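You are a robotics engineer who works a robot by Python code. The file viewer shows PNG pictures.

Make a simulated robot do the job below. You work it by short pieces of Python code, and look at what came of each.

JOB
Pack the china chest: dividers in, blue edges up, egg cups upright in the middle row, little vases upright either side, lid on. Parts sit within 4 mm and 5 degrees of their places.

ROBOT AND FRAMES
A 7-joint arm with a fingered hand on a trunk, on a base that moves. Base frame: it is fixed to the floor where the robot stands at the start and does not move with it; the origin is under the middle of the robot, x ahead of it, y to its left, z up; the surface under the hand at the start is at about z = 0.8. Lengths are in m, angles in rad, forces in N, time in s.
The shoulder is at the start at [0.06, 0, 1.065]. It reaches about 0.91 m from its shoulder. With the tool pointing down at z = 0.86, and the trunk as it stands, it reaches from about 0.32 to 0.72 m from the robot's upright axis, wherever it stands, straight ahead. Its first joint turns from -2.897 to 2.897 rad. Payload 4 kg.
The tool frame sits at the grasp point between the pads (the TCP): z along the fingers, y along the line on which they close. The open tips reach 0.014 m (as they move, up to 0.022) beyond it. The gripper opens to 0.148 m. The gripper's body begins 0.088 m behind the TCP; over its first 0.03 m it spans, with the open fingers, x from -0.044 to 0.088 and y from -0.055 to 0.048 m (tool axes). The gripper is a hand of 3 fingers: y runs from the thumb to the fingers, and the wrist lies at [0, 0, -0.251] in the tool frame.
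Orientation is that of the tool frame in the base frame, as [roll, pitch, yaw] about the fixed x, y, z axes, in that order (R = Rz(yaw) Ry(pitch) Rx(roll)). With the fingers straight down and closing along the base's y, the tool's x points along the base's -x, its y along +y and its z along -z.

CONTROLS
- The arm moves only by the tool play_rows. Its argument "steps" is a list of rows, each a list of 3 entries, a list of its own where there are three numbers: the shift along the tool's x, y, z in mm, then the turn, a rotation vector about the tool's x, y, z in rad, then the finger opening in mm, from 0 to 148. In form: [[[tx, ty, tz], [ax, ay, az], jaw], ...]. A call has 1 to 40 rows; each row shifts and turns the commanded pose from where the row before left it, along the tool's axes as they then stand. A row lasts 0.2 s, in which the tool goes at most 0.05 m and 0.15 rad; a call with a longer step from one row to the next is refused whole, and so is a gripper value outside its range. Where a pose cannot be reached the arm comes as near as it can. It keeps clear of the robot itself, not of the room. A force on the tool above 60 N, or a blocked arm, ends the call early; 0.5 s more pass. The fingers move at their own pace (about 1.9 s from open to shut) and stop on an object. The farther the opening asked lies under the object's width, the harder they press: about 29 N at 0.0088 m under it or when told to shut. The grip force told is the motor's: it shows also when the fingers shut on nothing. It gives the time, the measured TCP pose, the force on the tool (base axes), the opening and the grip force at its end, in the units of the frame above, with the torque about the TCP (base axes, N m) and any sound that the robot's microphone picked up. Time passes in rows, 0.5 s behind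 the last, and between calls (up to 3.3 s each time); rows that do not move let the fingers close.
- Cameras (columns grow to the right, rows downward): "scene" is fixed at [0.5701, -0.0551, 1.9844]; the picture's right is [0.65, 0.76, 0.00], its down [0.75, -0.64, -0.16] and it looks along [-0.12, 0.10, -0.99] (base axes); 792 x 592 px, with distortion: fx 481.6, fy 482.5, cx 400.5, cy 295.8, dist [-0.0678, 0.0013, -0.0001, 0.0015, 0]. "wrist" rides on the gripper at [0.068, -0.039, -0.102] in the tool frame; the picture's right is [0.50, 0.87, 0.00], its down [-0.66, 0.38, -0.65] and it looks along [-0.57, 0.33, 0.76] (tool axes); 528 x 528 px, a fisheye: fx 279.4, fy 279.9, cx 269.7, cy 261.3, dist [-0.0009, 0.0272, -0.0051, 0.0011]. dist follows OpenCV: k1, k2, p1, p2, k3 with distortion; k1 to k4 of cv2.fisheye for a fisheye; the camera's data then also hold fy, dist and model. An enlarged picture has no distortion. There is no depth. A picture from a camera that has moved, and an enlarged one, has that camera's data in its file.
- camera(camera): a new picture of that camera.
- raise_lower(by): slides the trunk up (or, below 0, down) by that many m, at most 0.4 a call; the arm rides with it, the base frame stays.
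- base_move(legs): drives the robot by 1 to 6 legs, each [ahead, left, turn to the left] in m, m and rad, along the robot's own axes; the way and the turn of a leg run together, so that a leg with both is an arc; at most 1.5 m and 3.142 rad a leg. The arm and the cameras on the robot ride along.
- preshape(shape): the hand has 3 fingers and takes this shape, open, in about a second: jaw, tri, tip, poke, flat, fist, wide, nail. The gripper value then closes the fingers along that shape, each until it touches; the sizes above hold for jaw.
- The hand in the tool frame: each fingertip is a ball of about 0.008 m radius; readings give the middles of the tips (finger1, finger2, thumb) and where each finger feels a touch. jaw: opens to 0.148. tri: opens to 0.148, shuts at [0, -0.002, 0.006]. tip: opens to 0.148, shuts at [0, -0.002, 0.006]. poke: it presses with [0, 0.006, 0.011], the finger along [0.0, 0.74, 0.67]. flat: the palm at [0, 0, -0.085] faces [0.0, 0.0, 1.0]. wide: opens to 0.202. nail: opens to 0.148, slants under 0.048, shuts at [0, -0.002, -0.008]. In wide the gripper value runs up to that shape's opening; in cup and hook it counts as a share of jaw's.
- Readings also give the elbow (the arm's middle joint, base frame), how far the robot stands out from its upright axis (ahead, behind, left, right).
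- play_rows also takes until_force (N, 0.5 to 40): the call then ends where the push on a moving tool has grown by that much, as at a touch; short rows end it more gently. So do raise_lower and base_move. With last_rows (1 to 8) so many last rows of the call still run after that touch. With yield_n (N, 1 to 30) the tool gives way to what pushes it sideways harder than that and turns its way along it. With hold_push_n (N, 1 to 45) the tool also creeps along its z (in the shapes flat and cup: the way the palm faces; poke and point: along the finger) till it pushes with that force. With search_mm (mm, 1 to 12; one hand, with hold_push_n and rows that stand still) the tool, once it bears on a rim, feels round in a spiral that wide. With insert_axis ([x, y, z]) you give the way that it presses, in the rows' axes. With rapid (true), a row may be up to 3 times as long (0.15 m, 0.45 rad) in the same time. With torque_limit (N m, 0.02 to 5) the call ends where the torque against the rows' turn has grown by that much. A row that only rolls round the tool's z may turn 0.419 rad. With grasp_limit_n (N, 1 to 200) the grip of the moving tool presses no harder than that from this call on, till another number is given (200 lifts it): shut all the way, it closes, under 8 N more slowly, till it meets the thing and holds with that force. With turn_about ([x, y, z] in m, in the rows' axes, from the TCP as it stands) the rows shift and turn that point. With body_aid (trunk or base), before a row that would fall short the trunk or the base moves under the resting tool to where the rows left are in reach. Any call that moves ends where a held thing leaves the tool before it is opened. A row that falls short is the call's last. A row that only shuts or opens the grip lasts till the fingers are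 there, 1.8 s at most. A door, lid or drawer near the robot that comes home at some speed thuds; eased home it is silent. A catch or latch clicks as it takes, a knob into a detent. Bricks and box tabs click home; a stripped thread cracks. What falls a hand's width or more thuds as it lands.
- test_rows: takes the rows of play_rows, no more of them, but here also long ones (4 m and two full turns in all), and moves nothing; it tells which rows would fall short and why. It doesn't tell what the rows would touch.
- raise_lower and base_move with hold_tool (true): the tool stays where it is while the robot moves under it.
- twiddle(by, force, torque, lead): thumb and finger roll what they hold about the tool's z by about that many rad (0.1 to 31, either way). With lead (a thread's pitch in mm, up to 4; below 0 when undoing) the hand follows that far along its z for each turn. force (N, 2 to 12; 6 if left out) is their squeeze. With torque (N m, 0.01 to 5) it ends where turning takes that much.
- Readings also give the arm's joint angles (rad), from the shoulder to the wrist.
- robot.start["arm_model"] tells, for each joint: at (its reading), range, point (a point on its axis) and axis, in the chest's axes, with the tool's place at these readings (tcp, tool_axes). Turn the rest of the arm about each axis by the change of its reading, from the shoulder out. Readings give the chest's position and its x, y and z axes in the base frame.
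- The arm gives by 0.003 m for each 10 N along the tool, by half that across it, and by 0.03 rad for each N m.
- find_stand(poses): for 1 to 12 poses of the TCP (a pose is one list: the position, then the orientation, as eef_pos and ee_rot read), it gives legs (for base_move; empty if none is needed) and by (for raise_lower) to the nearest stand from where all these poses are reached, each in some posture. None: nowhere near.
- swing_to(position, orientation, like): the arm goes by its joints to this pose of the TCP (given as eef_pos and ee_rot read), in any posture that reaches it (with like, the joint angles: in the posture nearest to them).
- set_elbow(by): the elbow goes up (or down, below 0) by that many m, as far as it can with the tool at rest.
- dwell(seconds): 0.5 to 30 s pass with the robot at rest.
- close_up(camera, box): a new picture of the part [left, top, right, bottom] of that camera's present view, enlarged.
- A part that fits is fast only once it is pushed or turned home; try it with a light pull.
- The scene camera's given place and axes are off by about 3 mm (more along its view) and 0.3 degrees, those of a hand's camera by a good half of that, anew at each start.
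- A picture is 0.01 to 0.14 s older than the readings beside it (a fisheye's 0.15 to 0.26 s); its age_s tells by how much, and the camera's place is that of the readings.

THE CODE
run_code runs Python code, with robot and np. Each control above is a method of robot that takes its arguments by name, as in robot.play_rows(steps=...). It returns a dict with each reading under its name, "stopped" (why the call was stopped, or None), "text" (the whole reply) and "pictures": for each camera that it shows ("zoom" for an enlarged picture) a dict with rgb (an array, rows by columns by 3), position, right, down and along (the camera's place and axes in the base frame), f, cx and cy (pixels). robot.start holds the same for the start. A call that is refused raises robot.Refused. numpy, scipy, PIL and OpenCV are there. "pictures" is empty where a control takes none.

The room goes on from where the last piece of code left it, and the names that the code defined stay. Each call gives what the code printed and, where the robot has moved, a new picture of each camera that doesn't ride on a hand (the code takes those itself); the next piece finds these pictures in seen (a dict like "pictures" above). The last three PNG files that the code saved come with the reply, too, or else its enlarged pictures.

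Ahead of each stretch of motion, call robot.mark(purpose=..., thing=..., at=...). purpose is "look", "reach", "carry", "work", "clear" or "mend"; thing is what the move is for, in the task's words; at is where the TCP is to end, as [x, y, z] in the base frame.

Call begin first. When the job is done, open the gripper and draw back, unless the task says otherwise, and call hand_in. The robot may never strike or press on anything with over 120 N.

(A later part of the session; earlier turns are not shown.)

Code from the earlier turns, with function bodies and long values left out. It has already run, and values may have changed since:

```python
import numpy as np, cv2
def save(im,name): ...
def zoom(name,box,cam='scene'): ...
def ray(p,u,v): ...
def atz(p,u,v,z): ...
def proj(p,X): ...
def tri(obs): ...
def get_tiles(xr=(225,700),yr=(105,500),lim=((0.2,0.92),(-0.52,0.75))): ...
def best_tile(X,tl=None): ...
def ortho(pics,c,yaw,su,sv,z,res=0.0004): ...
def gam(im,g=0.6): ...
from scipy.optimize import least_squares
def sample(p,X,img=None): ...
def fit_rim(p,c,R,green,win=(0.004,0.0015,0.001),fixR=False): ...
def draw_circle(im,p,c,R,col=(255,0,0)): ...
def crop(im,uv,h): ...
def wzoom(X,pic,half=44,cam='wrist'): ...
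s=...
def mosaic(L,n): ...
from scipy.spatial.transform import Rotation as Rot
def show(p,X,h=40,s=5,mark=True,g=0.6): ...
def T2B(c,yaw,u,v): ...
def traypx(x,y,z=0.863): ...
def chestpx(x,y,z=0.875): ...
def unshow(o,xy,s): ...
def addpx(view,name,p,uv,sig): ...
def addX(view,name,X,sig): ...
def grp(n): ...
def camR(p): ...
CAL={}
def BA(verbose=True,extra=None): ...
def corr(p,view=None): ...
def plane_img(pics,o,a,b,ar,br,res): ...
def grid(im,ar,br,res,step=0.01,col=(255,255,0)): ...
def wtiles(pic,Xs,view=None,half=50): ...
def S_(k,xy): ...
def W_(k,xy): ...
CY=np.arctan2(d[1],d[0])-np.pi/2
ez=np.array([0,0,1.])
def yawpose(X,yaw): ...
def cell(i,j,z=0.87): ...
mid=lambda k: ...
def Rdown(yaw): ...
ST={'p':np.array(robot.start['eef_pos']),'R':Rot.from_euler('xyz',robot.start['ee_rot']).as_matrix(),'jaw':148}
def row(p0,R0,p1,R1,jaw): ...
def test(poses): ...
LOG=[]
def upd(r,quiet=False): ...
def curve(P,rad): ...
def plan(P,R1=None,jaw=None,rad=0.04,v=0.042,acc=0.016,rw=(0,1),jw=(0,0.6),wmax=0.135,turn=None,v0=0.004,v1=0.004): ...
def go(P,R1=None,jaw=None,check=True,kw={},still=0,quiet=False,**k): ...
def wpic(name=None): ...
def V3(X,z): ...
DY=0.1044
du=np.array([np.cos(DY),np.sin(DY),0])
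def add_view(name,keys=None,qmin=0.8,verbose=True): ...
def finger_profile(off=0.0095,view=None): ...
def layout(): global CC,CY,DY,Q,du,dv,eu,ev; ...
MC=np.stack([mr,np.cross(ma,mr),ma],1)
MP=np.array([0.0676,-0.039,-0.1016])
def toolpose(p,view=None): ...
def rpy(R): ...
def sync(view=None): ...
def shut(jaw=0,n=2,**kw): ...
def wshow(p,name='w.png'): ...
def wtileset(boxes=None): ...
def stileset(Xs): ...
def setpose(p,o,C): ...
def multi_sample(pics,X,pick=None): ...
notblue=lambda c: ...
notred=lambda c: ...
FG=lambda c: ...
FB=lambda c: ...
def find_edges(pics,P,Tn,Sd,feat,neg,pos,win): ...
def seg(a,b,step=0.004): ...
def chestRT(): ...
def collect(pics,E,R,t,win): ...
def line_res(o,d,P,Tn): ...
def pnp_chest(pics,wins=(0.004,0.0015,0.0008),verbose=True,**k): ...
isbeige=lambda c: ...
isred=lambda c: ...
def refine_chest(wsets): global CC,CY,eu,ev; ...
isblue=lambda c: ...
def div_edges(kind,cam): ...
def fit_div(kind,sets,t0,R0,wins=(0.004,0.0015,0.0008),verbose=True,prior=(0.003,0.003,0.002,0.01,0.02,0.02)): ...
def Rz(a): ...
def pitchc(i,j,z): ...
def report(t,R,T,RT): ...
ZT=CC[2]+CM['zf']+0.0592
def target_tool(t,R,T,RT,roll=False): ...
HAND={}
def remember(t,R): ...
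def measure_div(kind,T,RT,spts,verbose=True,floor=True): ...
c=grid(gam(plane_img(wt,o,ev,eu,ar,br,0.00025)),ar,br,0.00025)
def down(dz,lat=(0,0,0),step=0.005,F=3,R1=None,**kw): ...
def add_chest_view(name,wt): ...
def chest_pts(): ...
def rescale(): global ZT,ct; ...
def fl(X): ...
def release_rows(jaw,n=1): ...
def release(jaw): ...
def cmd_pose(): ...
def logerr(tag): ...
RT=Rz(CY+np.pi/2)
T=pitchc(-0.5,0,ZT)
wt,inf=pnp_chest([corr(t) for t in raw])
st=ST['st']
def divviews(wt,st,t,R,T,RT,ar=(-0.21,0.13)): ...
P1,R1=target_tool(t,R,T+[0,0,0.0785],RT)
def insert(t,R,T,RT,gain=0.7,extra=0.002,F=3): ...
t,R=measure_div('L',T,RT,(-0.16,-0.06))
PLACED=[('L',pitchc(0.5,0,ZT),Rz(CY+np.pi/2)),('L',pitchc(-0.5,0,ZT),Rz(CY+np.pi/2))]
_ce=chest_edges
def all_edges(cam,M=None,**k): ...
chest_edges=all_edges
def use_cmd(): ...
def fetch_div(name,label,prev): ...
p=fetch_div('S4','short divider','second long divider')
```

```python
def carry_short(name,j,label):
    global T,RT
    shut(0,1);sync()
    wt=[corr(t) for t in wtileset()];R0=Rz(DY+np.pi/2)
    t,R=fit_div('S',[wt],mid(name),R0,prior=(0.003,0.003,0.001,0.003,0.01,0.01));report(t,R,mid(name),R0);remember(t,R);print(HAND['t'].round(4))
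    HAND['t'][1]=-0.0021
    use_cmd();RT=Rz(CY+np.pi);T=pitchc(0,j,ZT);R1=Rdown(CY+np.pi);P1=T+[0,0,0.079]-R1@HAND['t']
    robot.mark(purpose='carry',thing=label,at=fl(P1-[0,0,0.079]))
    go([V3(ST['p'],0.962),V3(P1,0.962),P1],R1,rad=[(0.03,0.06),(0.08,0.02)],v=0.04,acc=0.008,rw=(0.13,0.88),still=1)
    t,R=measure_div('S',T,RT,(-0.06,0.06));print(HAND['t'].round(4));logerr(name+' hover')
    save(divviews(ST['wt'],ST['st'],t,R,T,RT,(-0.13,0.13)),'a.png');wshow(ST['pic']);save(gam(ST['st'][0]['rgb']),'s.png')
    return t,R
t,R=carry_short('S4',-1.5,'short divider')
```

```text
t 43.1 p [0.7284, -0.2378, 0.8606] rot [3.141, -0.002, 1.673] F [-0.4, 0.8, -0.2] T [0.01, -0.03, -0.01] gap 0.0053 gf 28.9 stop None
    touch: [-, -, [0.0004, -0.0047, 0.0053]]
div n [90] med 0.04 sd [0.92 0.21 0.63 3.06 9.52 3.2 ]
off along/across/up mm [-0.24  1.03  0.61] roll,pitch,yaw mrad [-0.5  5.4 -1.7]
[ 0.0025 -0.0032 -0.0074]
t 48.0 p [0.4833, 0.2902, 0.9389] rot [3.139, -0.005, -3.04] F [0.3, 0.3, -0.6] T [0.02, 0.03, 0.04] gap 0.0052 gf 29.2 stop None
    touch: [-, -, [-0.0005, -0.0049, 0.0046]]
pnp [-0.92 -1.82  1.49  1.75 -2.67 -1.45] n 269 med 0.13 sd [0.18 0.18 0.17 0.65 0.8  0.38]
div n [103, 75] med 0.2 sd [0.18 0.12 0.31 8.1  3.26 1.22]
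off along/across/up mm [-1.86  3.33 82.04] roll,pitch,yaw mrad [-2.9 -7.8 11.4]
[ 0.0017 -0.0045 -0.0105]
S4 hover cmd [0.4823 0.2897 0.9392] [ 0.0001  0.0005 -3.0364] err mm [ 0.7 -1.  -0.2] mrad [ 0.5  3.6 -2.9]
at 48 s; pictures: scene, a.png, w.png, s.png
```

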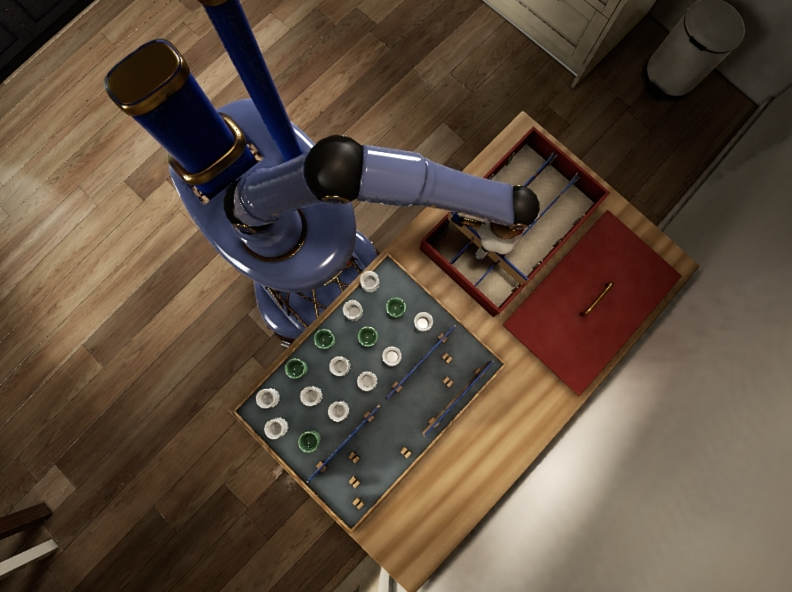

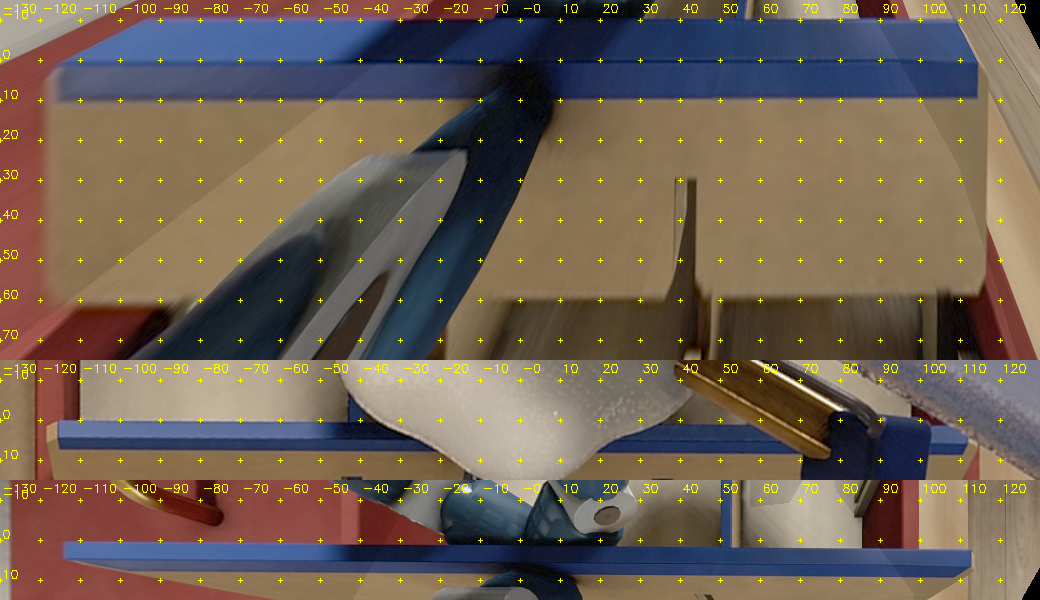

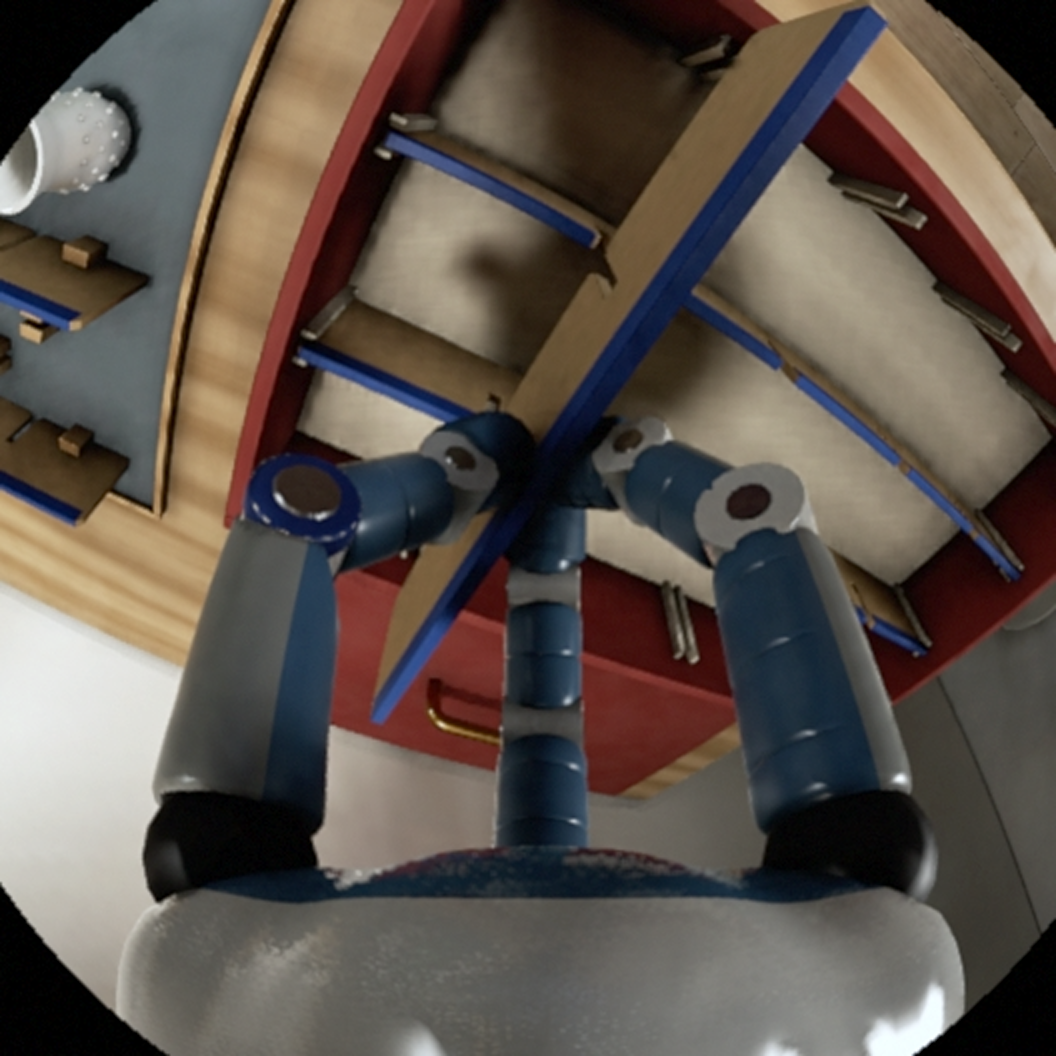

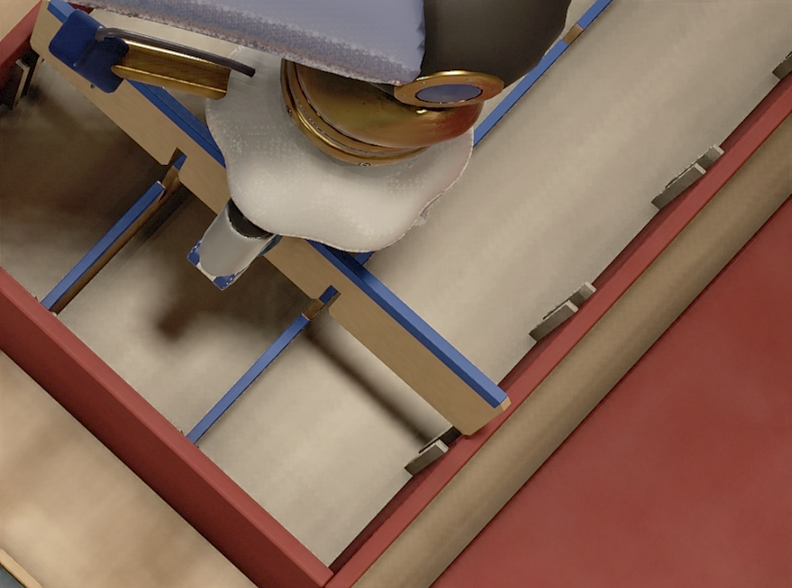

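```python
wt,st=ST['wt'],ST['st']
for sets in ([wt],[st]):
    t2,R2=fit_div('S',sets,t,RT,prior=(0.003,0.003,0.003,0.005,0.02,0.02));report(t2,R2,T,RT)
tw,Rw=fit_div('S',[wt],t,RT,prior=(0.003,0.003,0.003,0.005,0.02,0.02))
save(divviews(wt,st,tw,Rw,T,RT,(-0.13,0.13)),'a.png')
raw=wtileset();wt,inf=pnp_chest([corr(t_) for t_ in raw])
for i in np.unique(inf[3]):
    k=inf[3]==i
    if k.sum()>3: print(inf[0][k].mean(0).round(3),inf[1][k][0].round(0),k.sum(),np.median(inf[4][k]).round(2),inf[4][k].std().round(2))
sA=stileset([pitchc(0,j,ZT) for j in (-2,0,2)]+[pitchc(1,2,ZT),pitchc(-1,-2,ZT)])
for k in range(2):
    t2,R2=fit_div('L',[sA],PLACED[k][1],PLACED[k][2],prior=(0.003,0.003,0.0002,0.002,0.001,0.02));report(t2,R2,PLACED[k][1],PLACED[k][2])
```

```text
div n [101] med 0.04 sd [0.96 0.23 0.66 5.24 9.92 3.52]
off along/across/up mm [-1.16  3.34 81.72] roll,pitch,yaw mrad [ 1.3 -1.5  8.7]
div n [73] med 0.04 sd [ 0.27  0.52  1.55  5.19 19.61  6.53]
off along/across/up mm [-1.76  2.55 80.98] roll,pitch,yaw mrad [1.2 6.7 4.3]
div n [101] med 0.04 sd [0.96 0.23 0.66 5.24 9.92 3.52]
pnp [-0.89 -1.88  1.44  2.16 -2.53 -1.41] n 282 med 0.14 sd [0.19 0.18 0.17 0.61 0.8  0.38]
[-0.118  0.003 -0.073] [0. 1. 0.] 8 0.12 0.0
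[-0.118  0.081 -0.073] [0. 1. 0.] 8 0.08 0.38
[-0.118  0.174 -0.073] [0. 1. 0.] 4 0.12 0.0
[-0.126 -0.029  0.   ] [0. 1. 0.] 27 0.12 0.01
[ 0.013 -0.206  0.   ] [1. 0. 0.] 24 0.18 0.09
[-0.113 -0.033 -0.036] [0. 0. 1.] 4 0.36 0.06
[-0.113  0.047 -0.036] [0. 0. 1.] 4 0.36 0.03
[-0.113  0.127 -0.036] [0. 0. 1.] 4 0.28 0.0
[ 0.118 -0.174 -0.073] [0. 1. 0.] 4 -0.05 0.0
[ 0.118  0.003 -0.073] [0. 1. 0.] 8 -0.12 0.0
[ 0.118  0.069 -0.073] [0. 1. 0.] 5 -0.19 0.06
[-0.075  0.198 -0.073] [1. 0. 0.] 5 -0.44 0.04
[ 0.     0.198 -0.073] [1. 0. 0.] 9 -0.2 0.08
[-0.013  0.206  0.   ] [1. 0. 0.] 15 -0.05 0.19
[ 0.113 -0.033 -0.039] [0. 0. 1.] 5 0.62 0.36
[ 0.113  0.047 -0.041] [0. 0. 1.] 6 0.05 0.06
[ 0.042 -0.164 -0.013] [0. 1. 0.] 7 0.19 0.07
[ 0.038 -0.155 -0.022] [0. 1. 0.] 7 0.19 0.0
[ 0.042  0.157 -0.013] [0. 1. 0.] 6 -0.03 0.15
[ 0.038  0.16  -0.022] [0. 1. 0.] 6 0.21 0.12
[-0.038 -0.16  -0.013] [0. 1. 0.] 8 -0.04 0.08
[-0.042 -0.155 -0.022] [0. 1. 0.] 7 -0.28 0.27
[-0.038 -0.067 -0.013] [0. 1. 0.] 5 -0.04 0.04
[-0.042 -0.067 -0.022] [0. 1. 0.] 5 -0.2 0.03
[-0.038  0.    -0.013] [0. 1. 0.] 8 -0.04 0.03
[-0.042  0.004 -0.022] [0. 1. 0.] 7 -0.36 0.03
[-0.038  0.08  -0.013] [0. 1. 0.] 8 -0.04 0.08
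[-0.042  0.084 -0.022] [0. 1. 0.] 7 -0.36 0.04
[-0.038  0.16  -0.013] [0. 1. 0.] 8 -0.19 0.06
[-0.042  0.164 -0.022] [0. 1. 0.] 5 -0.51 0.18
div n [142] med 0.04 sd [0.15 0.04 0.2  2.   0.96 0.32]
off along/across/up mm [ 0.01 -0.07  0.01] roll,pitch,yaw mrad [-0.  -0.2  0.7]
div n [95] med 0.13 sd [0.15 0.07 0.2  7.18 1.35 0.41]
off along/across/up mm [ 0.39 -0.43  0.03] roll,pitch,yaw mrad [ 1.8 -0.6 -0.1]
at 48 s; pictures: a.png
```

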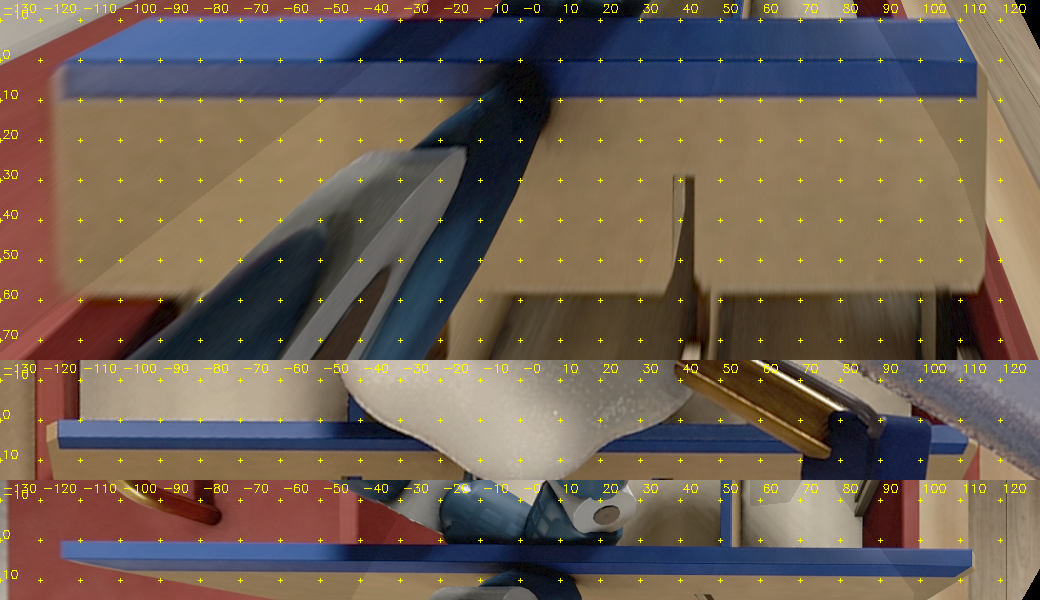

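```python
for k in range(2):
    t2,R2=fit_div('L',[sA],PLACED[k][1],PLACED[k][2],prior=(0.003,0.003,0.0002,0.002,0.001,0.02),verbose=False);PLACED[k]=('L',t2,R2)
t=T+RT@np.array([-0.0016,0.0028,0.0815]);R=RT@Rot.from_rotvec([0,-0.002,0.008]).as_matrix()
P1,R1=target_tool(t,R,T+[0,0,0.076],RT)
r=go([P1],R1,v=0.004,still=1)
t,R=measure_div('S',T,RT,(-0.06,0.06));print(HAND['t'].round(4));logerr('hover2')
for sets in ([ST['wt']],[ST['st']]):
    t2,R2=fit_div('S',sets,t,RT,prior=(0.003,0.003,0.001,0.005,0.005,0.02));report(t2,R2,T,RT)
save(divviews(ST['wt'],ST['st'],t,R,T,RT,(-0.13,0.13)),'a.png')
```

```text
t 48.7 p [0.4814, 0.2936, 0.9347] rot [3.137, -0.005, -3.04] F [0.5, -0.1, 0.2] T [-0.03, -0.02, 0.04] gap 0.0052 gf 29.0 stop None
    touch: [-, -, [-0.0001, -0.0051, 0.0056]]
pnp [ 0.18 -2.04  1.14  0.73 -1.27 -0.85] n 276 med 0.12 sd [0.16 0.17 0.15 0.57 0.72 0.34]
div n [105, 74] med 0.11 sd [ 0.18  0.12  0.28 10.03  2.99  1.14]
off along/across/up mm [-0.02  0.08 76.53] roll,pitch,yaw mrad [2.1 0.6 7.7]
[ 0.0018 -0.0047 -0.0094]
hover2 cmd [0.4803 0.2923 0.9339] [-0.001   0.0023 -3.0448] err mm [ 0.5 -0.3  0.8] mrad [1.6 6.1 5.4]
div n [105] med 0.03 sd [0.47 0.13 0.34 5.16 4.43 1.67]
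off along/across/up mm [-0.    0.21 76.63] roll,pitch,yaw mrad [ 1.4 -0.2  7.8]
div n [74] med 0.04 sd [0.15 0.39 1.17 5.19 5.17 1.9 ]
off along/across/up mm [-0.04 -0.36 75.71] roll,pitch,yaw mrad [1.3 0.9 6.8]
at 49 s; pictures: scene, a.png
```

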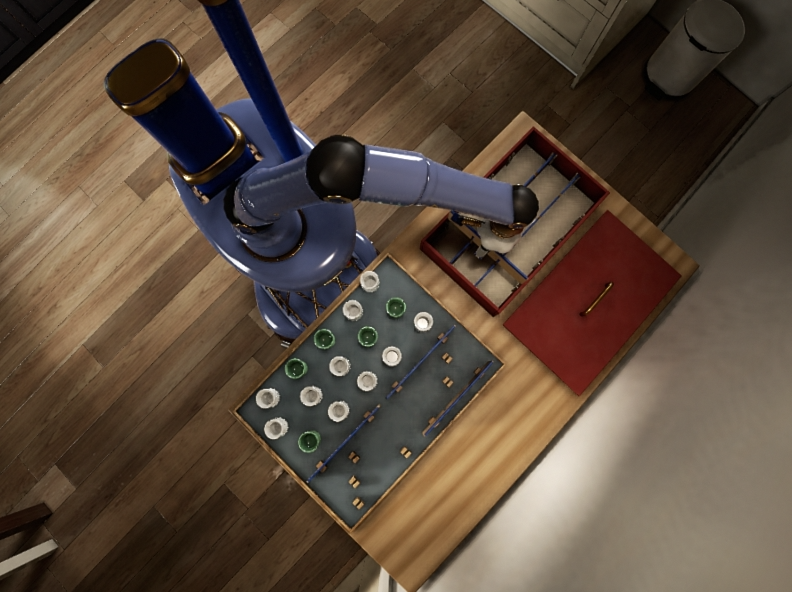

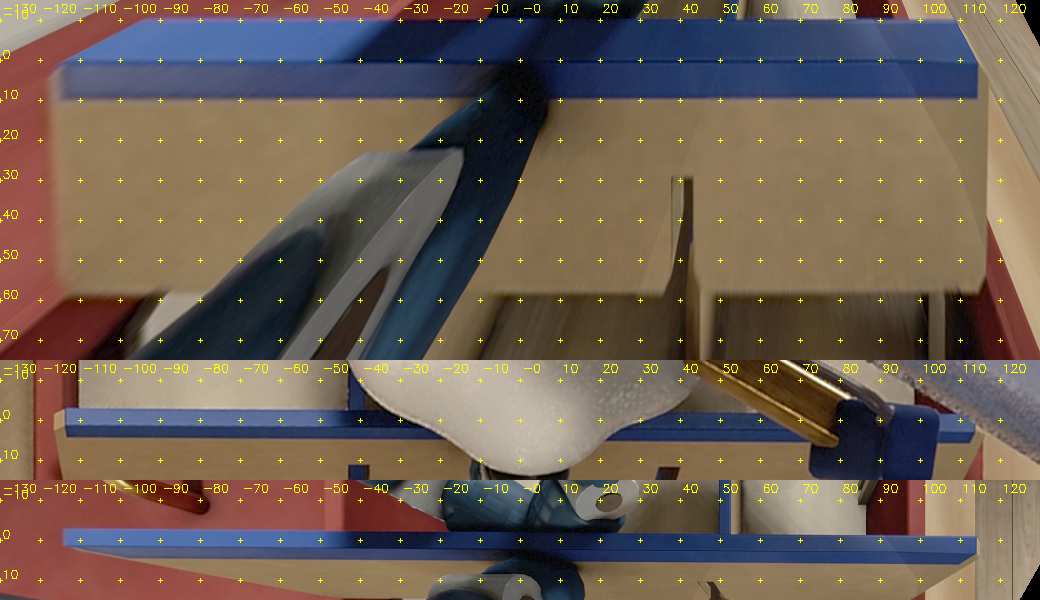

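```python
r=insert(t,R,T,RT,F=4)
t,R=measure_div('S',T,RT,(-0.06,0.06));print(HAND['t'].round(4));wshow(ST['pic'])
save(gam(ST['st'][0]['rgb']),'s.png')
```

```text
t 52.6 p [0.4799, 0.2923, 0.8588] rot [-3.138, 0.004, -3.048] F [-0.6, 0.0, 1.6] T [0.0, -0.01, 0.01] gap 0.0055 gf 29.0 stop stopped in row 16: the force on the tool changed by as much as was asked; the commanded pose now lies on the row's line, as far along as the tool got
    touch: [-, -, [0.0002, -0.0052, 0.0052]]
pnp [-0.49 -1.64 -0.62  0.49 -1.44 -2.03] n 304 med 0.12 sd [0.11 0.13 0.11 0.54 0.62 0.4 ]
div n [83, 50] med 0.12 sd [ 0.2   0.14  0.3  13.4   3.26  1.3 ]
off along/across/up mm [-0.17 -0.66  0.66] roll,pitch,yaw mrad [25.5 -1.9  0.4]
[ 0.0024 -0.0041 -0.0079]
at 53 s; pictures: scene, w.png, s.png
```

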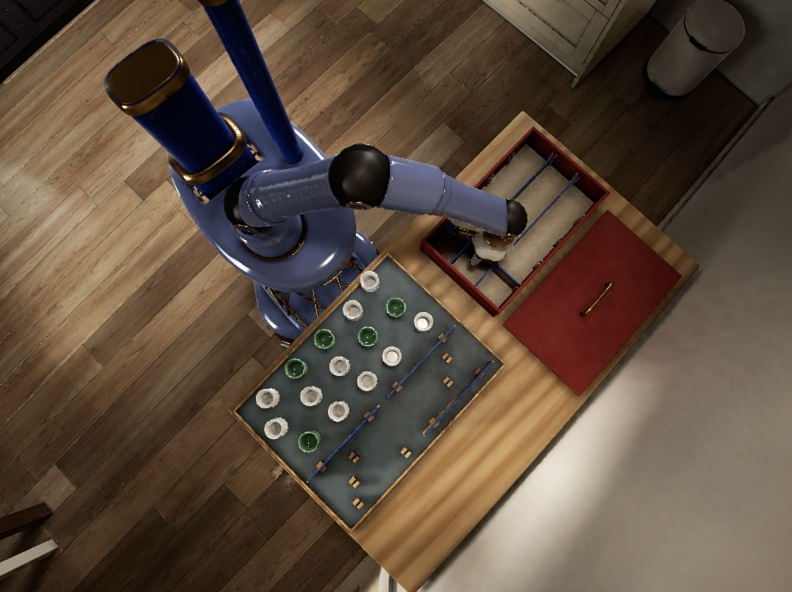

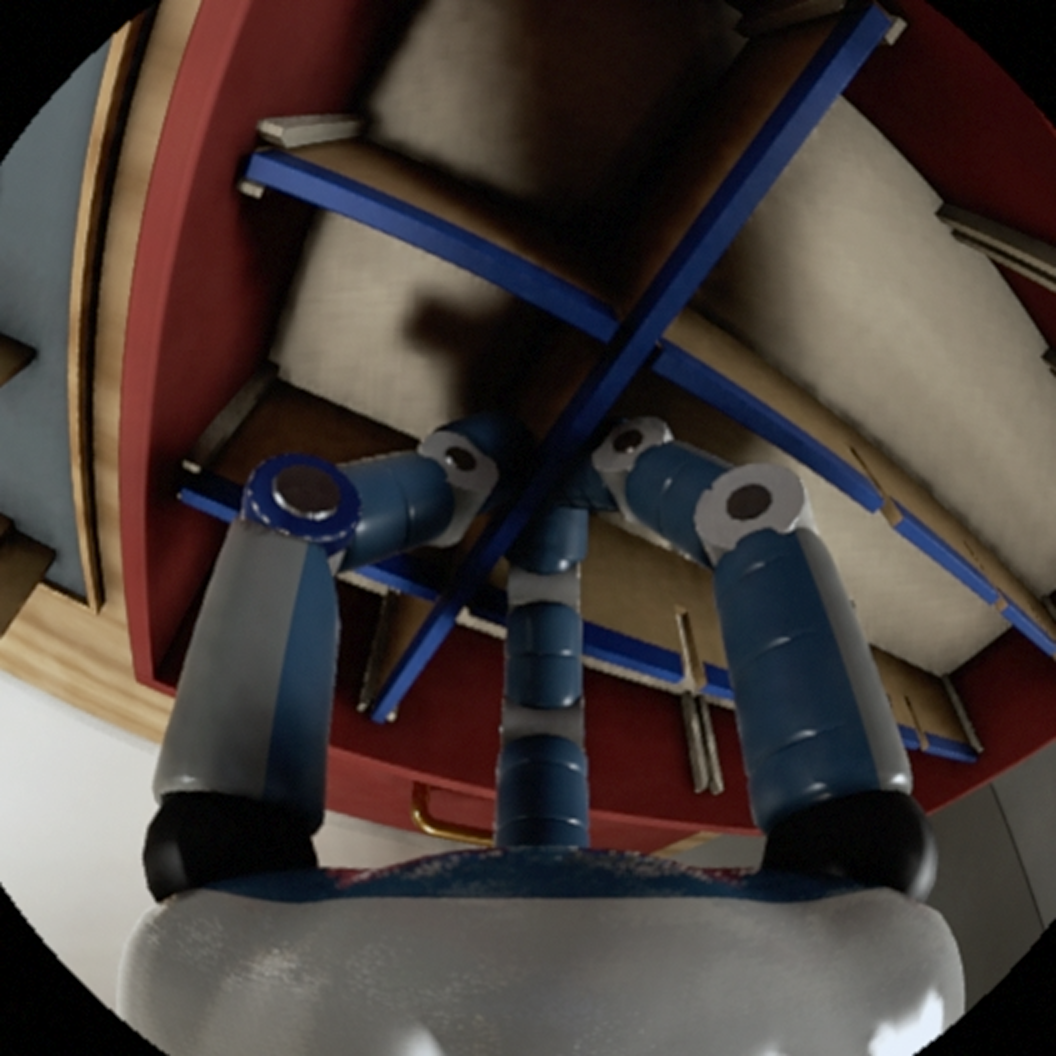

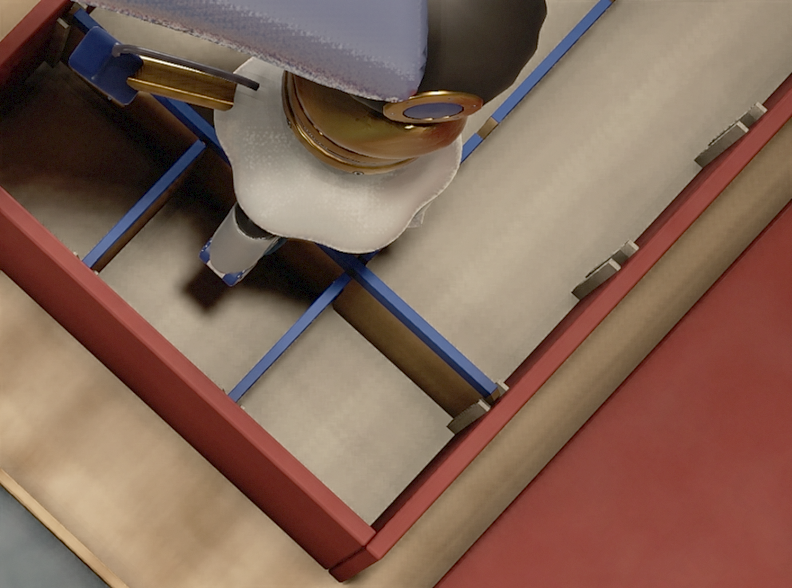

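```python
add_chest_view('W8',ST['wt'])
def to_chest(t,R): Rc,tc=chestRT();return Rc.T@(t-tc),Rc.T@R
def recal():
    global PLACED
    loc=[(k,)+to_chest(t,R) for k,t,R in PLACED]
    BA();layout();rescale();Rc,tc=chestRT();PLACED=[(k,Rc@t+tc,Rc@R) for k,t,R in loc]
PLACED.append(('S',pitchc(0,-1.5,ZT),Rz(CY+np.pi)))
recal()
p=fetch_div('S2','second short divider','short divider');wshow(p)
```

```text
cost 23.356596411649672 n 124
scene [-2.42  2.06  3.34  6.78  1.37  3.49] [1.69 1.38 1.84 1.11 1.49 0.81]
wrist [ 0.57  0.32  0.77  1.74 -0.37  0.28] [0.38 1.11 1.27 0.69 0.81 0.85]
W0 [ 0.31  0.26  0.22  0.44 -1.31  0.46]
W1 [-0.31  0.13  0.45  0.21  0.15  0.4 ]
W2 [-0.27  0.06 -0.56 -0.32  1.3   0.6 ]
W3 [ 1.05 -0.26 -0.26 -0.01 -0.52  0.47]
W4 [-0.1   0.3  -0.31  0.22 -0.05  0.32]
W5 [ 0.2   0.11  0.46  1.16  0.45 -0.03]
W6 [-0.44  0.06  0.18 -0.21  0.32 -0.6 ]
W7 [-0.15 -0.35  0.15  0.67 -0.81 -0.66]
W8 [-0.01 -0.4  -0.38 -0.33 -0.24 -1.11]
{'bot': (np.float64(0.8025), np.float64(0.0025)), 'cup': (np.float64(0.8651), np.float64(0.0017)), 'div': (np.float64(0.8675), np.float64(0.0017)), 'flo': (np.float64(0.8076), np.float64(0.0017)), 'lid': (np.float64(0.8116), np.float64(0.0024)), 'rim': (np.float64(0.8804), np.float64(0.0017)), 'vase': (np.float64(0.8692), np.float64(0.0017))}
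[('W0', 'rimFR', np.float64(2.7))]
xy sd [0.38 0.42]
S1 [0.5796 0.005  0.8675] len 0.2282 yaw 0.106
S2 [ 0.6067 -0.2497  0.8675] len 0.2283 yaw 0.1059
S3 [0.6991 0.0178 0.8675] len 0.2284 yaw 0.1051
S4 [ 0.7261 -0.237   0.8675] len 0.2282 yaw 0.1066
L1 [ 0.6309 -0.0982  0.8675] len 0.3905 yaw 0.1056
L2 [ 0.6749 -0.1336  0.8675] len 0.3904 yaw 0.1058
chest [0.4665 0.4075 0.8804] 0.10580494284101172 0.41315599746272824
scale 1.0012045852515798 ZT 0.8673117907176315 floor 0.8076117907176316 0.8076176646339165
t 54.1 p [0.4809, 0.291, 0.8598] rot [-3.138, 0.004, -3.048] F [-2.1, -0.6, 0.1] T [0.03, -0.03, 0.01] gap 0.029 gf 0.1 stop None
    touch: [[0.04, 0.019, -0.0065], [-0.0381, 0.0193, -0.0071], -]
t 58.9 p [0.6095, -0.2504, 0.8612] rot [-3.141, 0.0, 1.675] F [0.5, -0.2, -0.3] T [-0.02, 0.05, 0.0] gap 0.0305 gf 0.0 stop None
S2 cmd [ 0.6091 -0.2492  0.8621] [0.0001 0.0008 1.6764] err mm [ 0.6 -1.7 -0.2] mrad [-0.8  0.9 -0.9]
at 59 s; pictures: scene, w.png
```

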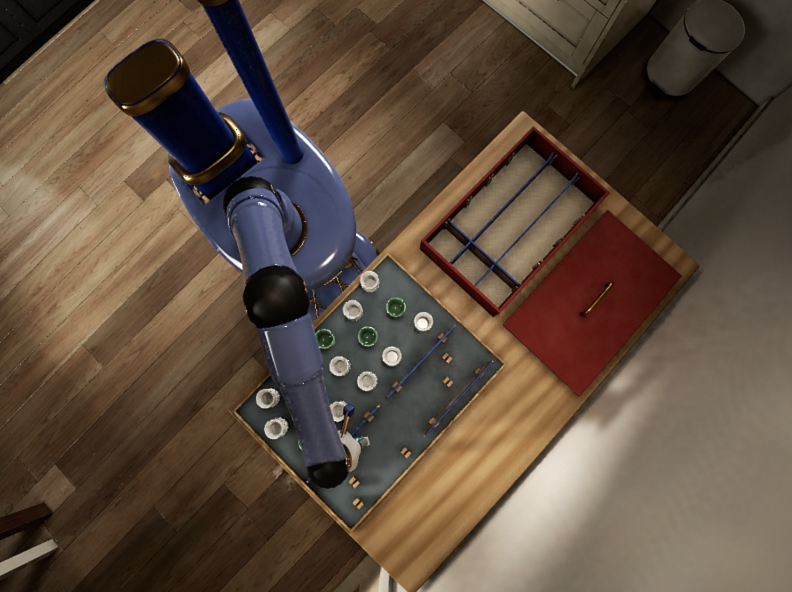

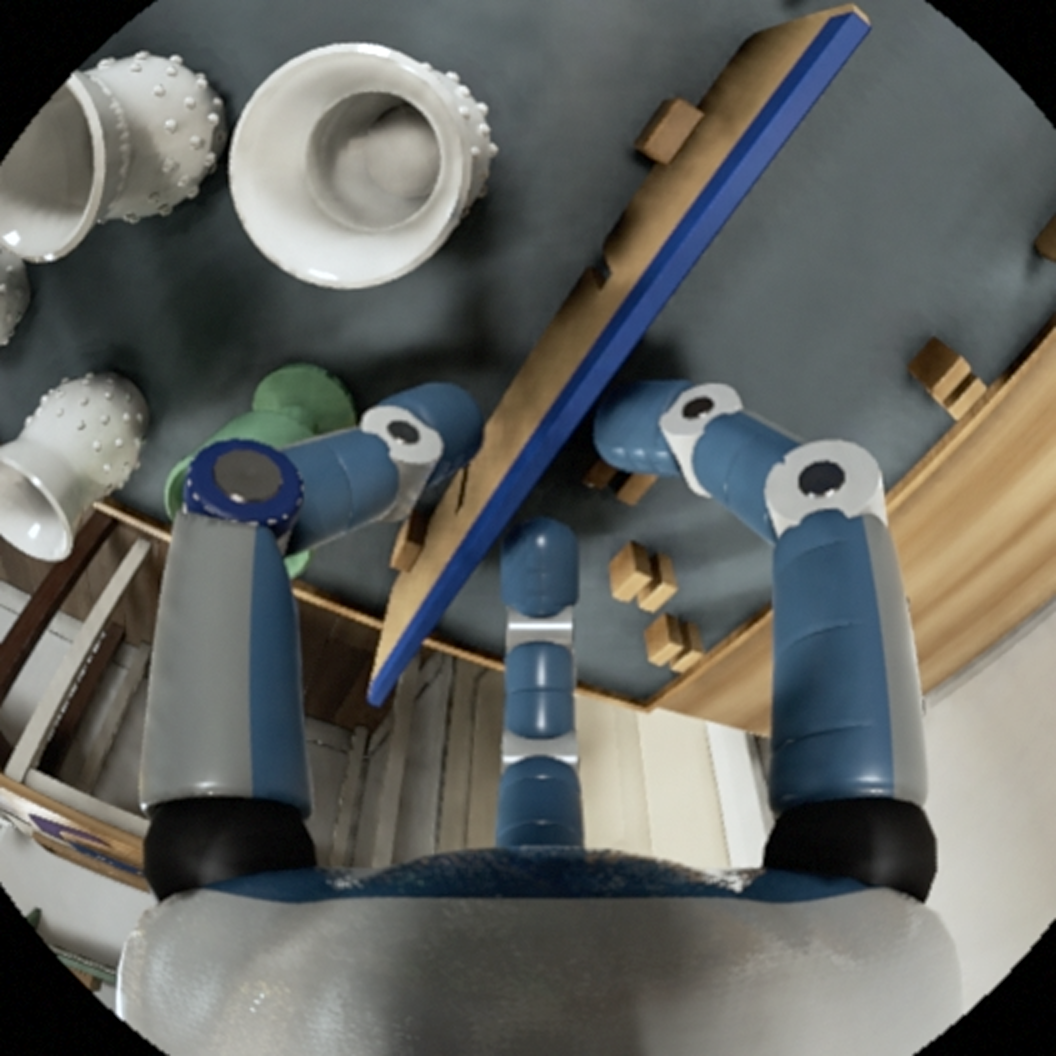

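```python
print(LOG[-2]['text'])
print(ST['r']['fingertips'])
# fingertip silhouettes in the tool frame
def tool_cam(p):
    x=CAL['x'];C=MC@Rot.from_rotvec(x[9:12]).as_matrix();return setpose(p,MP+MC@x[6:9],C)
FZ=[tool_cam(robot.close_up(camera='wrist',box=b)['pictures']['zoom']) for b in ([170,170,258,258],[285,170,373,258],[226,245,314,333])]
tp=np.array(ST['r']['fingertips'])
L=[]
for z,k in zip(FZ,(2,0,1)):
    im=gam(z['rgb'],0.55).copy();u,v=proj(z,tp[k])[0];rad=z['f']*0.008/np.linalg.norm(tp[k]-z['position'])
    cv2.circle(im,(int(u),int(v)),int(rad),(255,255,0),1);cv2.drawMarker(im,(int(u),int(v)),(255,255,0),cv2.MARKER_CROSS,9,1);L.append(im);print(u,v,rad)
save(np.hstack(L),'fing.png')
```

```text
time_s: 54.1
eef_pos: [0.4809, 0.291, 0.8598]
ee_rot: [-3.138, 0.004, -3.048]
contact_force: [-2.1, -0.6, 0.1]
mean force: [-0.67, -0.11, 0.91]
wrist_torque: [0.03, -0.03, 0.01]
finger_gap: 0.029
gripper_force: 0.1
shape: jaw
fingertips: [[0.0162, 0.0114, 0.0054], [-0.0155, 0.0101, 0.0038], [-0.0002, -0.0229, 0.006]]
touch: [[0.04, 0.019, -0.0065], [-0.0381, 0.0193, -0.0071], -]
joint angles: [-0.661, 0.689, 0.159, 1.634, -0.143, 0.829, -0.782]
elbow: [0.3079, 0.0931, 1.3034]
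joints allow a turn about the tool's z of: [4.538, -2.793]
trunk travel left (down, up): [-0.5, 0.09]
robot x, y, heading: [0.0575, -0.0571, -0.001]
stands out: [0.475, 0.336, 0.41, 0.311]
chest position: [0.0603, -0.0598, 1.065]
chest axes: [[1.0, 0.0, 0.0002], [0.0, 1.0, 0.0], [-0.0002, 0.0, 1.0]]
[[0.0201, 0.0118, 0.0056], [-0.0202, 0.0123, 0.0065], [-0.0002, -0.0229, 0.006]]
339.50091247203886 298.01457890268745 95.94730762258494
158.14551019686814 298.4381994634814 95.75667330668601
262.0655930734981 164.971770579252 88.06734866518948
at 59 s; pictures: fing.png
```

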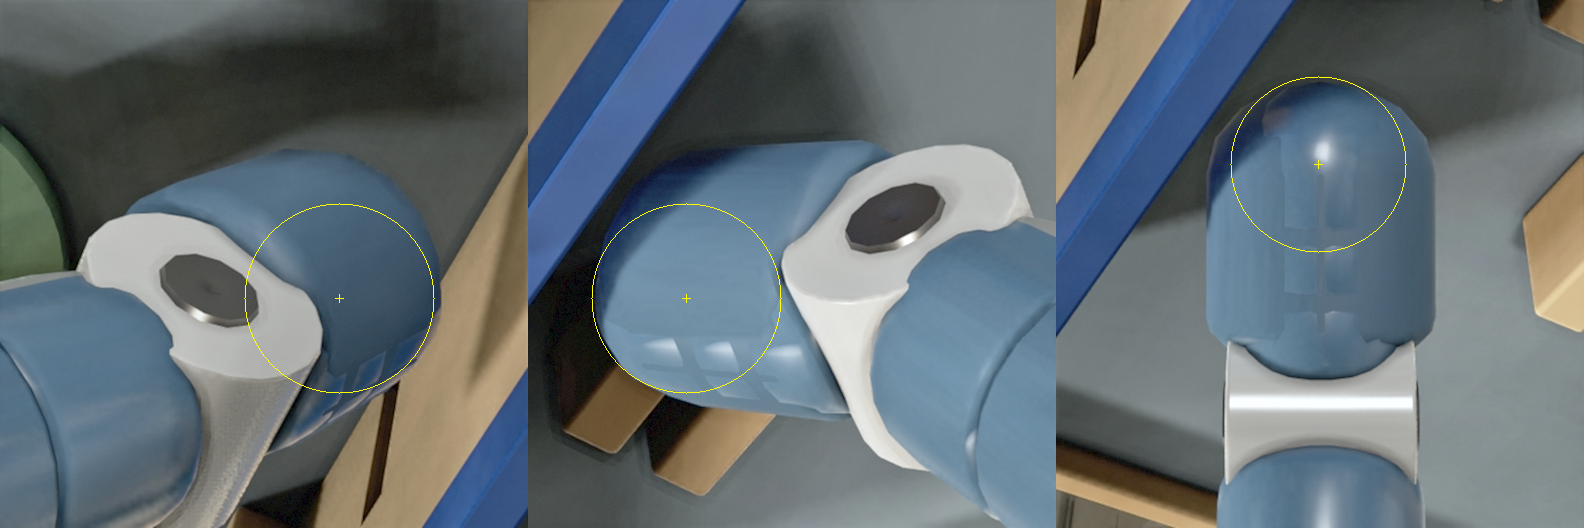

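```python
from scipy.spatial import ConvexHull
sil={2:[(130,213),(175,188),(220,166),(285,150),(325,154),(360,172),(400,207),(425,240),(440,285),(440,320),(425,355),(400,380),(350,412),(300,440)],
0:[(x-528,y) for x,y in [(888,158),(865,141),(800,142),(740,143),(690,150),(650,172),(620,203),(603,240),(599,290),(603,335),(620,368),(660,393),(720,405),(780,413),(845,420)]],
1:[(x-1056,y) for x,y in [(1207,300),(1207,250),(1207,175),(1215,137),(1240,108),(1275,92),(1320,84),(1360,92),(1400,112),(1427,140),(1435,175),(1435,250),(1435,300)]]}
FD={0:np.array([np.sqrt(3)/2,.5,0]),1:np.array([-np.sqrt(3)/2,.5,0]),2:np.array([0,-1.,0])}
def tipcloud(q,k,dr=0,L=0.016,n=48):
    a,z,th,rr,rl,e,pw=q[:7];er=FD[k];el=np.cross(ez,er);ax=np.cos(th)*ez-np.sin(th)*er;nr=np.cos(th)*er+np.sin(th)*ez
    ph=np.linspace(0,np.pi/2,20);prof=[(-L,1),(-L*.75,1),(-L/2,1),(-L/4,1)]+[(e*np.sin(p_)**(2/pw),max(np.cos(p_),0)**(2/pw)) for p_ in ph]
    an=np.linspace(0,2*np.pi,n,endpoint=False)
    return np.vstack([(a+dr)*er+z*ez+s*ax+np.outer(np.cos(an)*rr*w,nr)+np.outer(np.sin(an)*rl*w,el) for s,w in prof])
def f(q):
    res=[]
    for z,k in zip(FZ,(2,0,1)):
        zz=setpose(z,z['position']+q[7:10],camR(z));uv=proj(zz,tipcloud(q,k,L=0.02));H=ConvexHull(uv).equations
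        res.append((np.array(sil[k])@H[:,:2].T+H[:,2]).max(1)/3)
    return np.concatenate(res+[q[7:10]/0.0008])
s=least_squares(f,[0.027,0.003,0.35,0.011,0.0105,0.011,2,0,0,0],x_scale=[.001,.001,.05,.001,.001,.001,.2,.001,.001,.001],diff_step=None,loss='soft_l1')
print(s.x.round(4),np.abs(s.fun).mean(),np.sqrt(np.diag(np.linalg.inv(s.jac.T@s.jac))).round(4));TQ=s.x
L=[]
for z,k in zip(FZ,(2,0,1)):
    im=gam(z['rgb'],0.55).copy();uv=proj(setpose(z,z['position']+TQ[7:10],camR(z)),tipcloud(TQ,k));H=ConvexHull(uv);cv2.polylines(im,[uv[H.vertices].astype(np.int32)],True,(255,255,0),1);L.append(im)
save(np.hstack(L),'fing.png')
c=tipcloud(TQ,2)
for z in range(-10,16,2):
    k=abs(c[:,2]*1e3-z)<1
    if k.any(): print(z,(-c[k,1].max()*1e3).round(1),(-c[k,1].min()*1e3).round(1),(c[k,0].max()*1e3).round(1))
```

```text
code48:8: RuntimeWarning: divide by zero encountered in scalar power
  ph=np.linspace(0,np.pi/2,20);prof=[(-L,1),(-L*.75,1),(-L/2,1),(-L/4,1)]+[(e*np.sin(p_)**(2/pw),max(np.cos(p_),0)**(2/pw)) for p_ in ph]
code48:10: RuntimeWarning: invalid value encountered in multiply
  return np.vstack([(a+dr)*er+z*ez+s*ax+np.outer(np.cos(an)*rr*w,nr)+np.outer(np.sin(an)*rl*w,el) for s,w in prof])
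Traceback (most recent call last):
  File "code48", line 17, in <module>
    s=least_squares(f,[0.027,0.003,0.35,0.011,0.0105,0.011,2,0,0,0],x_scale=[.001,.001,.05,.001,.001,.001,.2,.001,.001,.001],diff_step=None,loss='soft_l1')
  File "code48", line 14, in f
    zz=setpose(z,z['position']+q[7:10],camR(z));uv=proj(zz,tipcloud(q,k,L=0.02));H=ConvexHull(uv).equations
                                                                                   ~~~~~~~~~~^^^^
ValueError: Points cannot contain NaN
at 59 s; pictures: none, as the robot has not moved
```

```python
s=least_squares(f,[0.027,0.003,0.35,0.011,0.0105,0.011,2,0,0,0],bounds=([.02,-.01,0,.007,.007,.005,1.5,-.003,-.003,-.003],[.035,.012,.7,.015,.015,.02,4,.003,.003,.003]),x_scale=[.001,.001,.05,.001,.001,.001,.2,.001,.001,.001],loss='soft_l1')
print(s.x.round(4),np.abs(s.fun).mean(),np.sqrt(np.diag(np.linalg.inv(s.jac.T@s.jac))).round(4));TQ=s.x
L=[]
for z,k in zip(FZ,(2,0,1)):
    im=gam(z['rgb'],0.55).copy();uv=proj(setpose(z,z['position']+TQ[7:10],camR(z)),tipcloud(TQ,k));H=ConvexHull(uv);cv2.polylines(im,[uv[H.vertices].astype(np.int32)],True,(255,255,0),1);L.append(im)
save(np.hstack(L),'fing.png')
c=tipcloud(TQ,2,n=200)
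for z in range(-10,16,1):
    k=abs(c[:,2]*1e3-z)<0.5
    if k.any(): print(z,(-c[k,1].max()*1e3).round(1),(-c[k,1].min()*1e3).round(1),(c[k,0].max()*1e3).round(1))
```

```text
[ 0.0245  0.0078  0.7     0.0102  0.0103  0.0072  1.7572 -0.0003 -0.0006  0.    ] 2.202668464123426 [0.0007 0.0017 0.0404 0.0003 0.0002 0.0008 0.2582 0.0008 0.0005 0.0008]
-10 27.6 28.6 6.3
-9 28.8 29.8 7.9
-8 24.4 31.0 9.0
-7 24.9 32.1 9.7
-6 26.2 33.3 10.1
-5 21.8 34.5 10.3
-4 22.3 35.8 10.3
-3 23.6 37.0 10.1
-2 19.2 38.1 10.3
-1 19.7 39.4 10.3
0 20.9 40.5 10.1
1 16.7 41.7 10.3
2 16.2 42.6 10.3
3 15.9 37.9 10.2
4 15.7 39.2 10.3
5 15.8 40.0 10.3
6 15.9 35.3 10.2
7 16.0 36.5 10.3
8 16.3 37.4 10.3
9 16.8 32.6 10.2
10 17.1 33.8 10.0
11 17.6 34.9 9.6
12 18.4 30.0 9.0
13 19.1 31.2 8.1
14 20.2 32.3 7.2
15 22.0 32.0 5.7
at 59 s; pictures: fing.png
```

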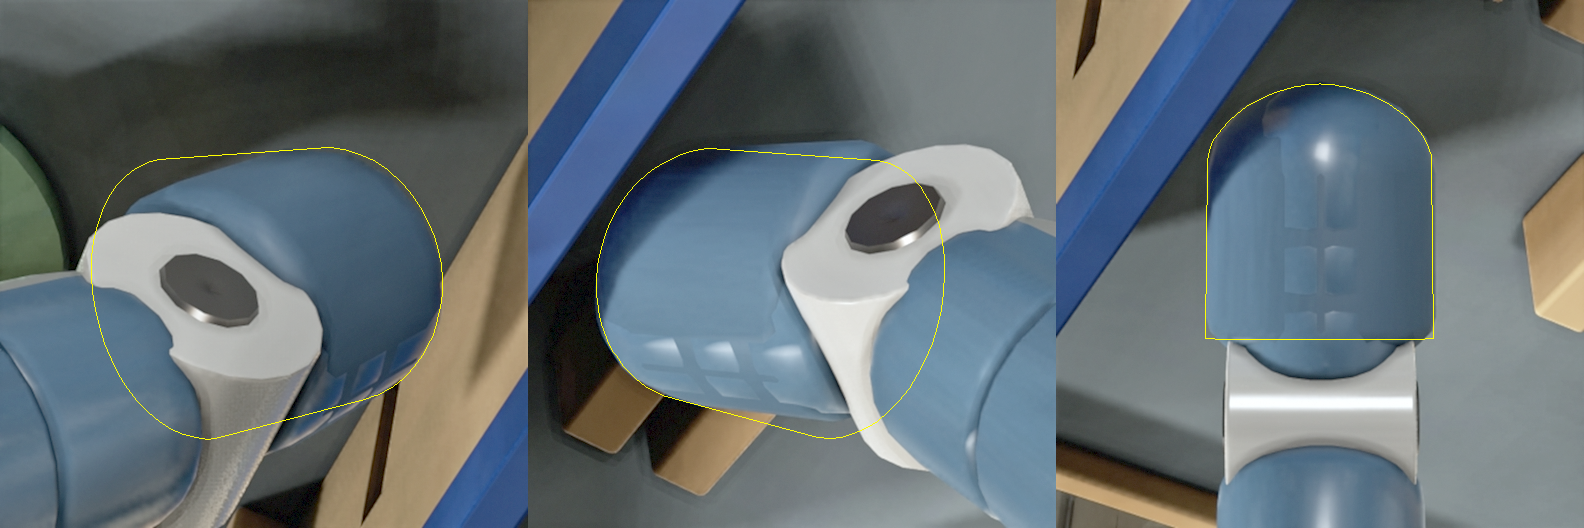

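```python
def carry_short(name,j,label,h=0.078):
    global T,RT
    shut(0,1);sync()
    wt=[corr(t) for t in wtileset()];R0=Rz(DY+np.pi/2)
    t,R=fit_div('S',[wt],mid(name),R0,prior=(0.003,0.003,0.001,0.003,0.004,0.01));report(t,R,mid(name),R0);remember(t,R);print(HAND['t'].round(4))
    use_cmd();RT=Rz(CY+np.pi);T=pitchc(0,j,ZT);R1=Rdown(CY+np.pi);P1=T+[0,0,h]-R1@HAND['t']
    robot.mark(purpose='carry',thing=label,at=fl(P1-[0,0,h]))
    go([V3(ST['p'],0.962),V3(P1,0.962),P1],R1,rad=[(0.03,0.06),(0.08,0.02)],v=0.04,acc=0.007,rw=(0.13,0.88),still=1)
    t,R=measure_div('S',T,RT,(-0.06,0.06));print(HAND['t'].round(4));logerr(name+' hover')
    for sets in ([ST['wt']],[ST['st']]):
        t2,R2=fit_div('S',sets,t,RT,prior=(0.003,0.003,0.001,0.005,0.005,0.02),verbose=False);report(t2,R2,T,RT)
    save(divviews(ST['wt'],ST['st'],t,R,T,RT,(-0.13,0.13)),'a.png');wshow(ST['pic'])
    return t,R
t,R=carry_short('S2',-0.5,'second short divider')
```

```text
t 60.4 p [0.6097, -0.2504, 0.8616] rot [-3.141, 0.001, 1.675] F [0.1, 0.1, -0.6] T [-0.01, 0.04, 0.01] gap 0.0042 gf 29.0 stop None
    touch: [[0.0032, 0.0007, 0.006], [-0.004, 0.0023, 0.0053], [-0.0003, -0.0049, 0.0054]]
div n [82] med 0.04 sd [0.4  0.12 0.33 2.96 3.85 1.41]
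off along/across/up mm [ 0.06  0.29 -0.68] roll,pitch,yaw mrad [-0.1 -0.1  0.4]
[ 0.0016 -0.0035 -0.0045]
t 65.7 p [0.4726, 0.3722, 0.9409] rot [3.14, 0.002, -3.038] F [-0.5, -0.1, -0.3] T [-0.04, 0.02, 0.02] gap 0.0034 gf 28.8 stop None
    touch: [-, -, [0.0004, -0.0041, 0.0044]]
pnp [-0.24 -0.37  1.7  -1.69 -0.12 -0.27] n 241 med 0.11 sd [0.16 0.2  0.17 0.73 0.7  0.34]
div n [102, 76] med 0.04 sd [0.17 0.12 0.27 9.1  2.88 1.17]
off along/across/up mm [-1.46 -0.7  81.64] roll,pitch,yaw mrad [  4.5   3.4 -12.2]
[ 0.0007 -0.0027 -0.0084]
S2 hover cmd [0.4721 0.3713 0.9408] [-0.0002 -0.0006 -3.0355] err mm [ 0.5  0.  -0.2] mrad [ 2.  -2.2 -1. ]
off along/across/up mm [-1.65 -0.64 81.91] roll,pitch,yaw mrad [  0.3   1.2 -11. ]
off along/across/up mm [-1.51 -0.67 81.52] roll,pitch,yaw mrad [  1.6   0.2 -11.3]
at 66 s; pictures: scene, a.png, w.png
```

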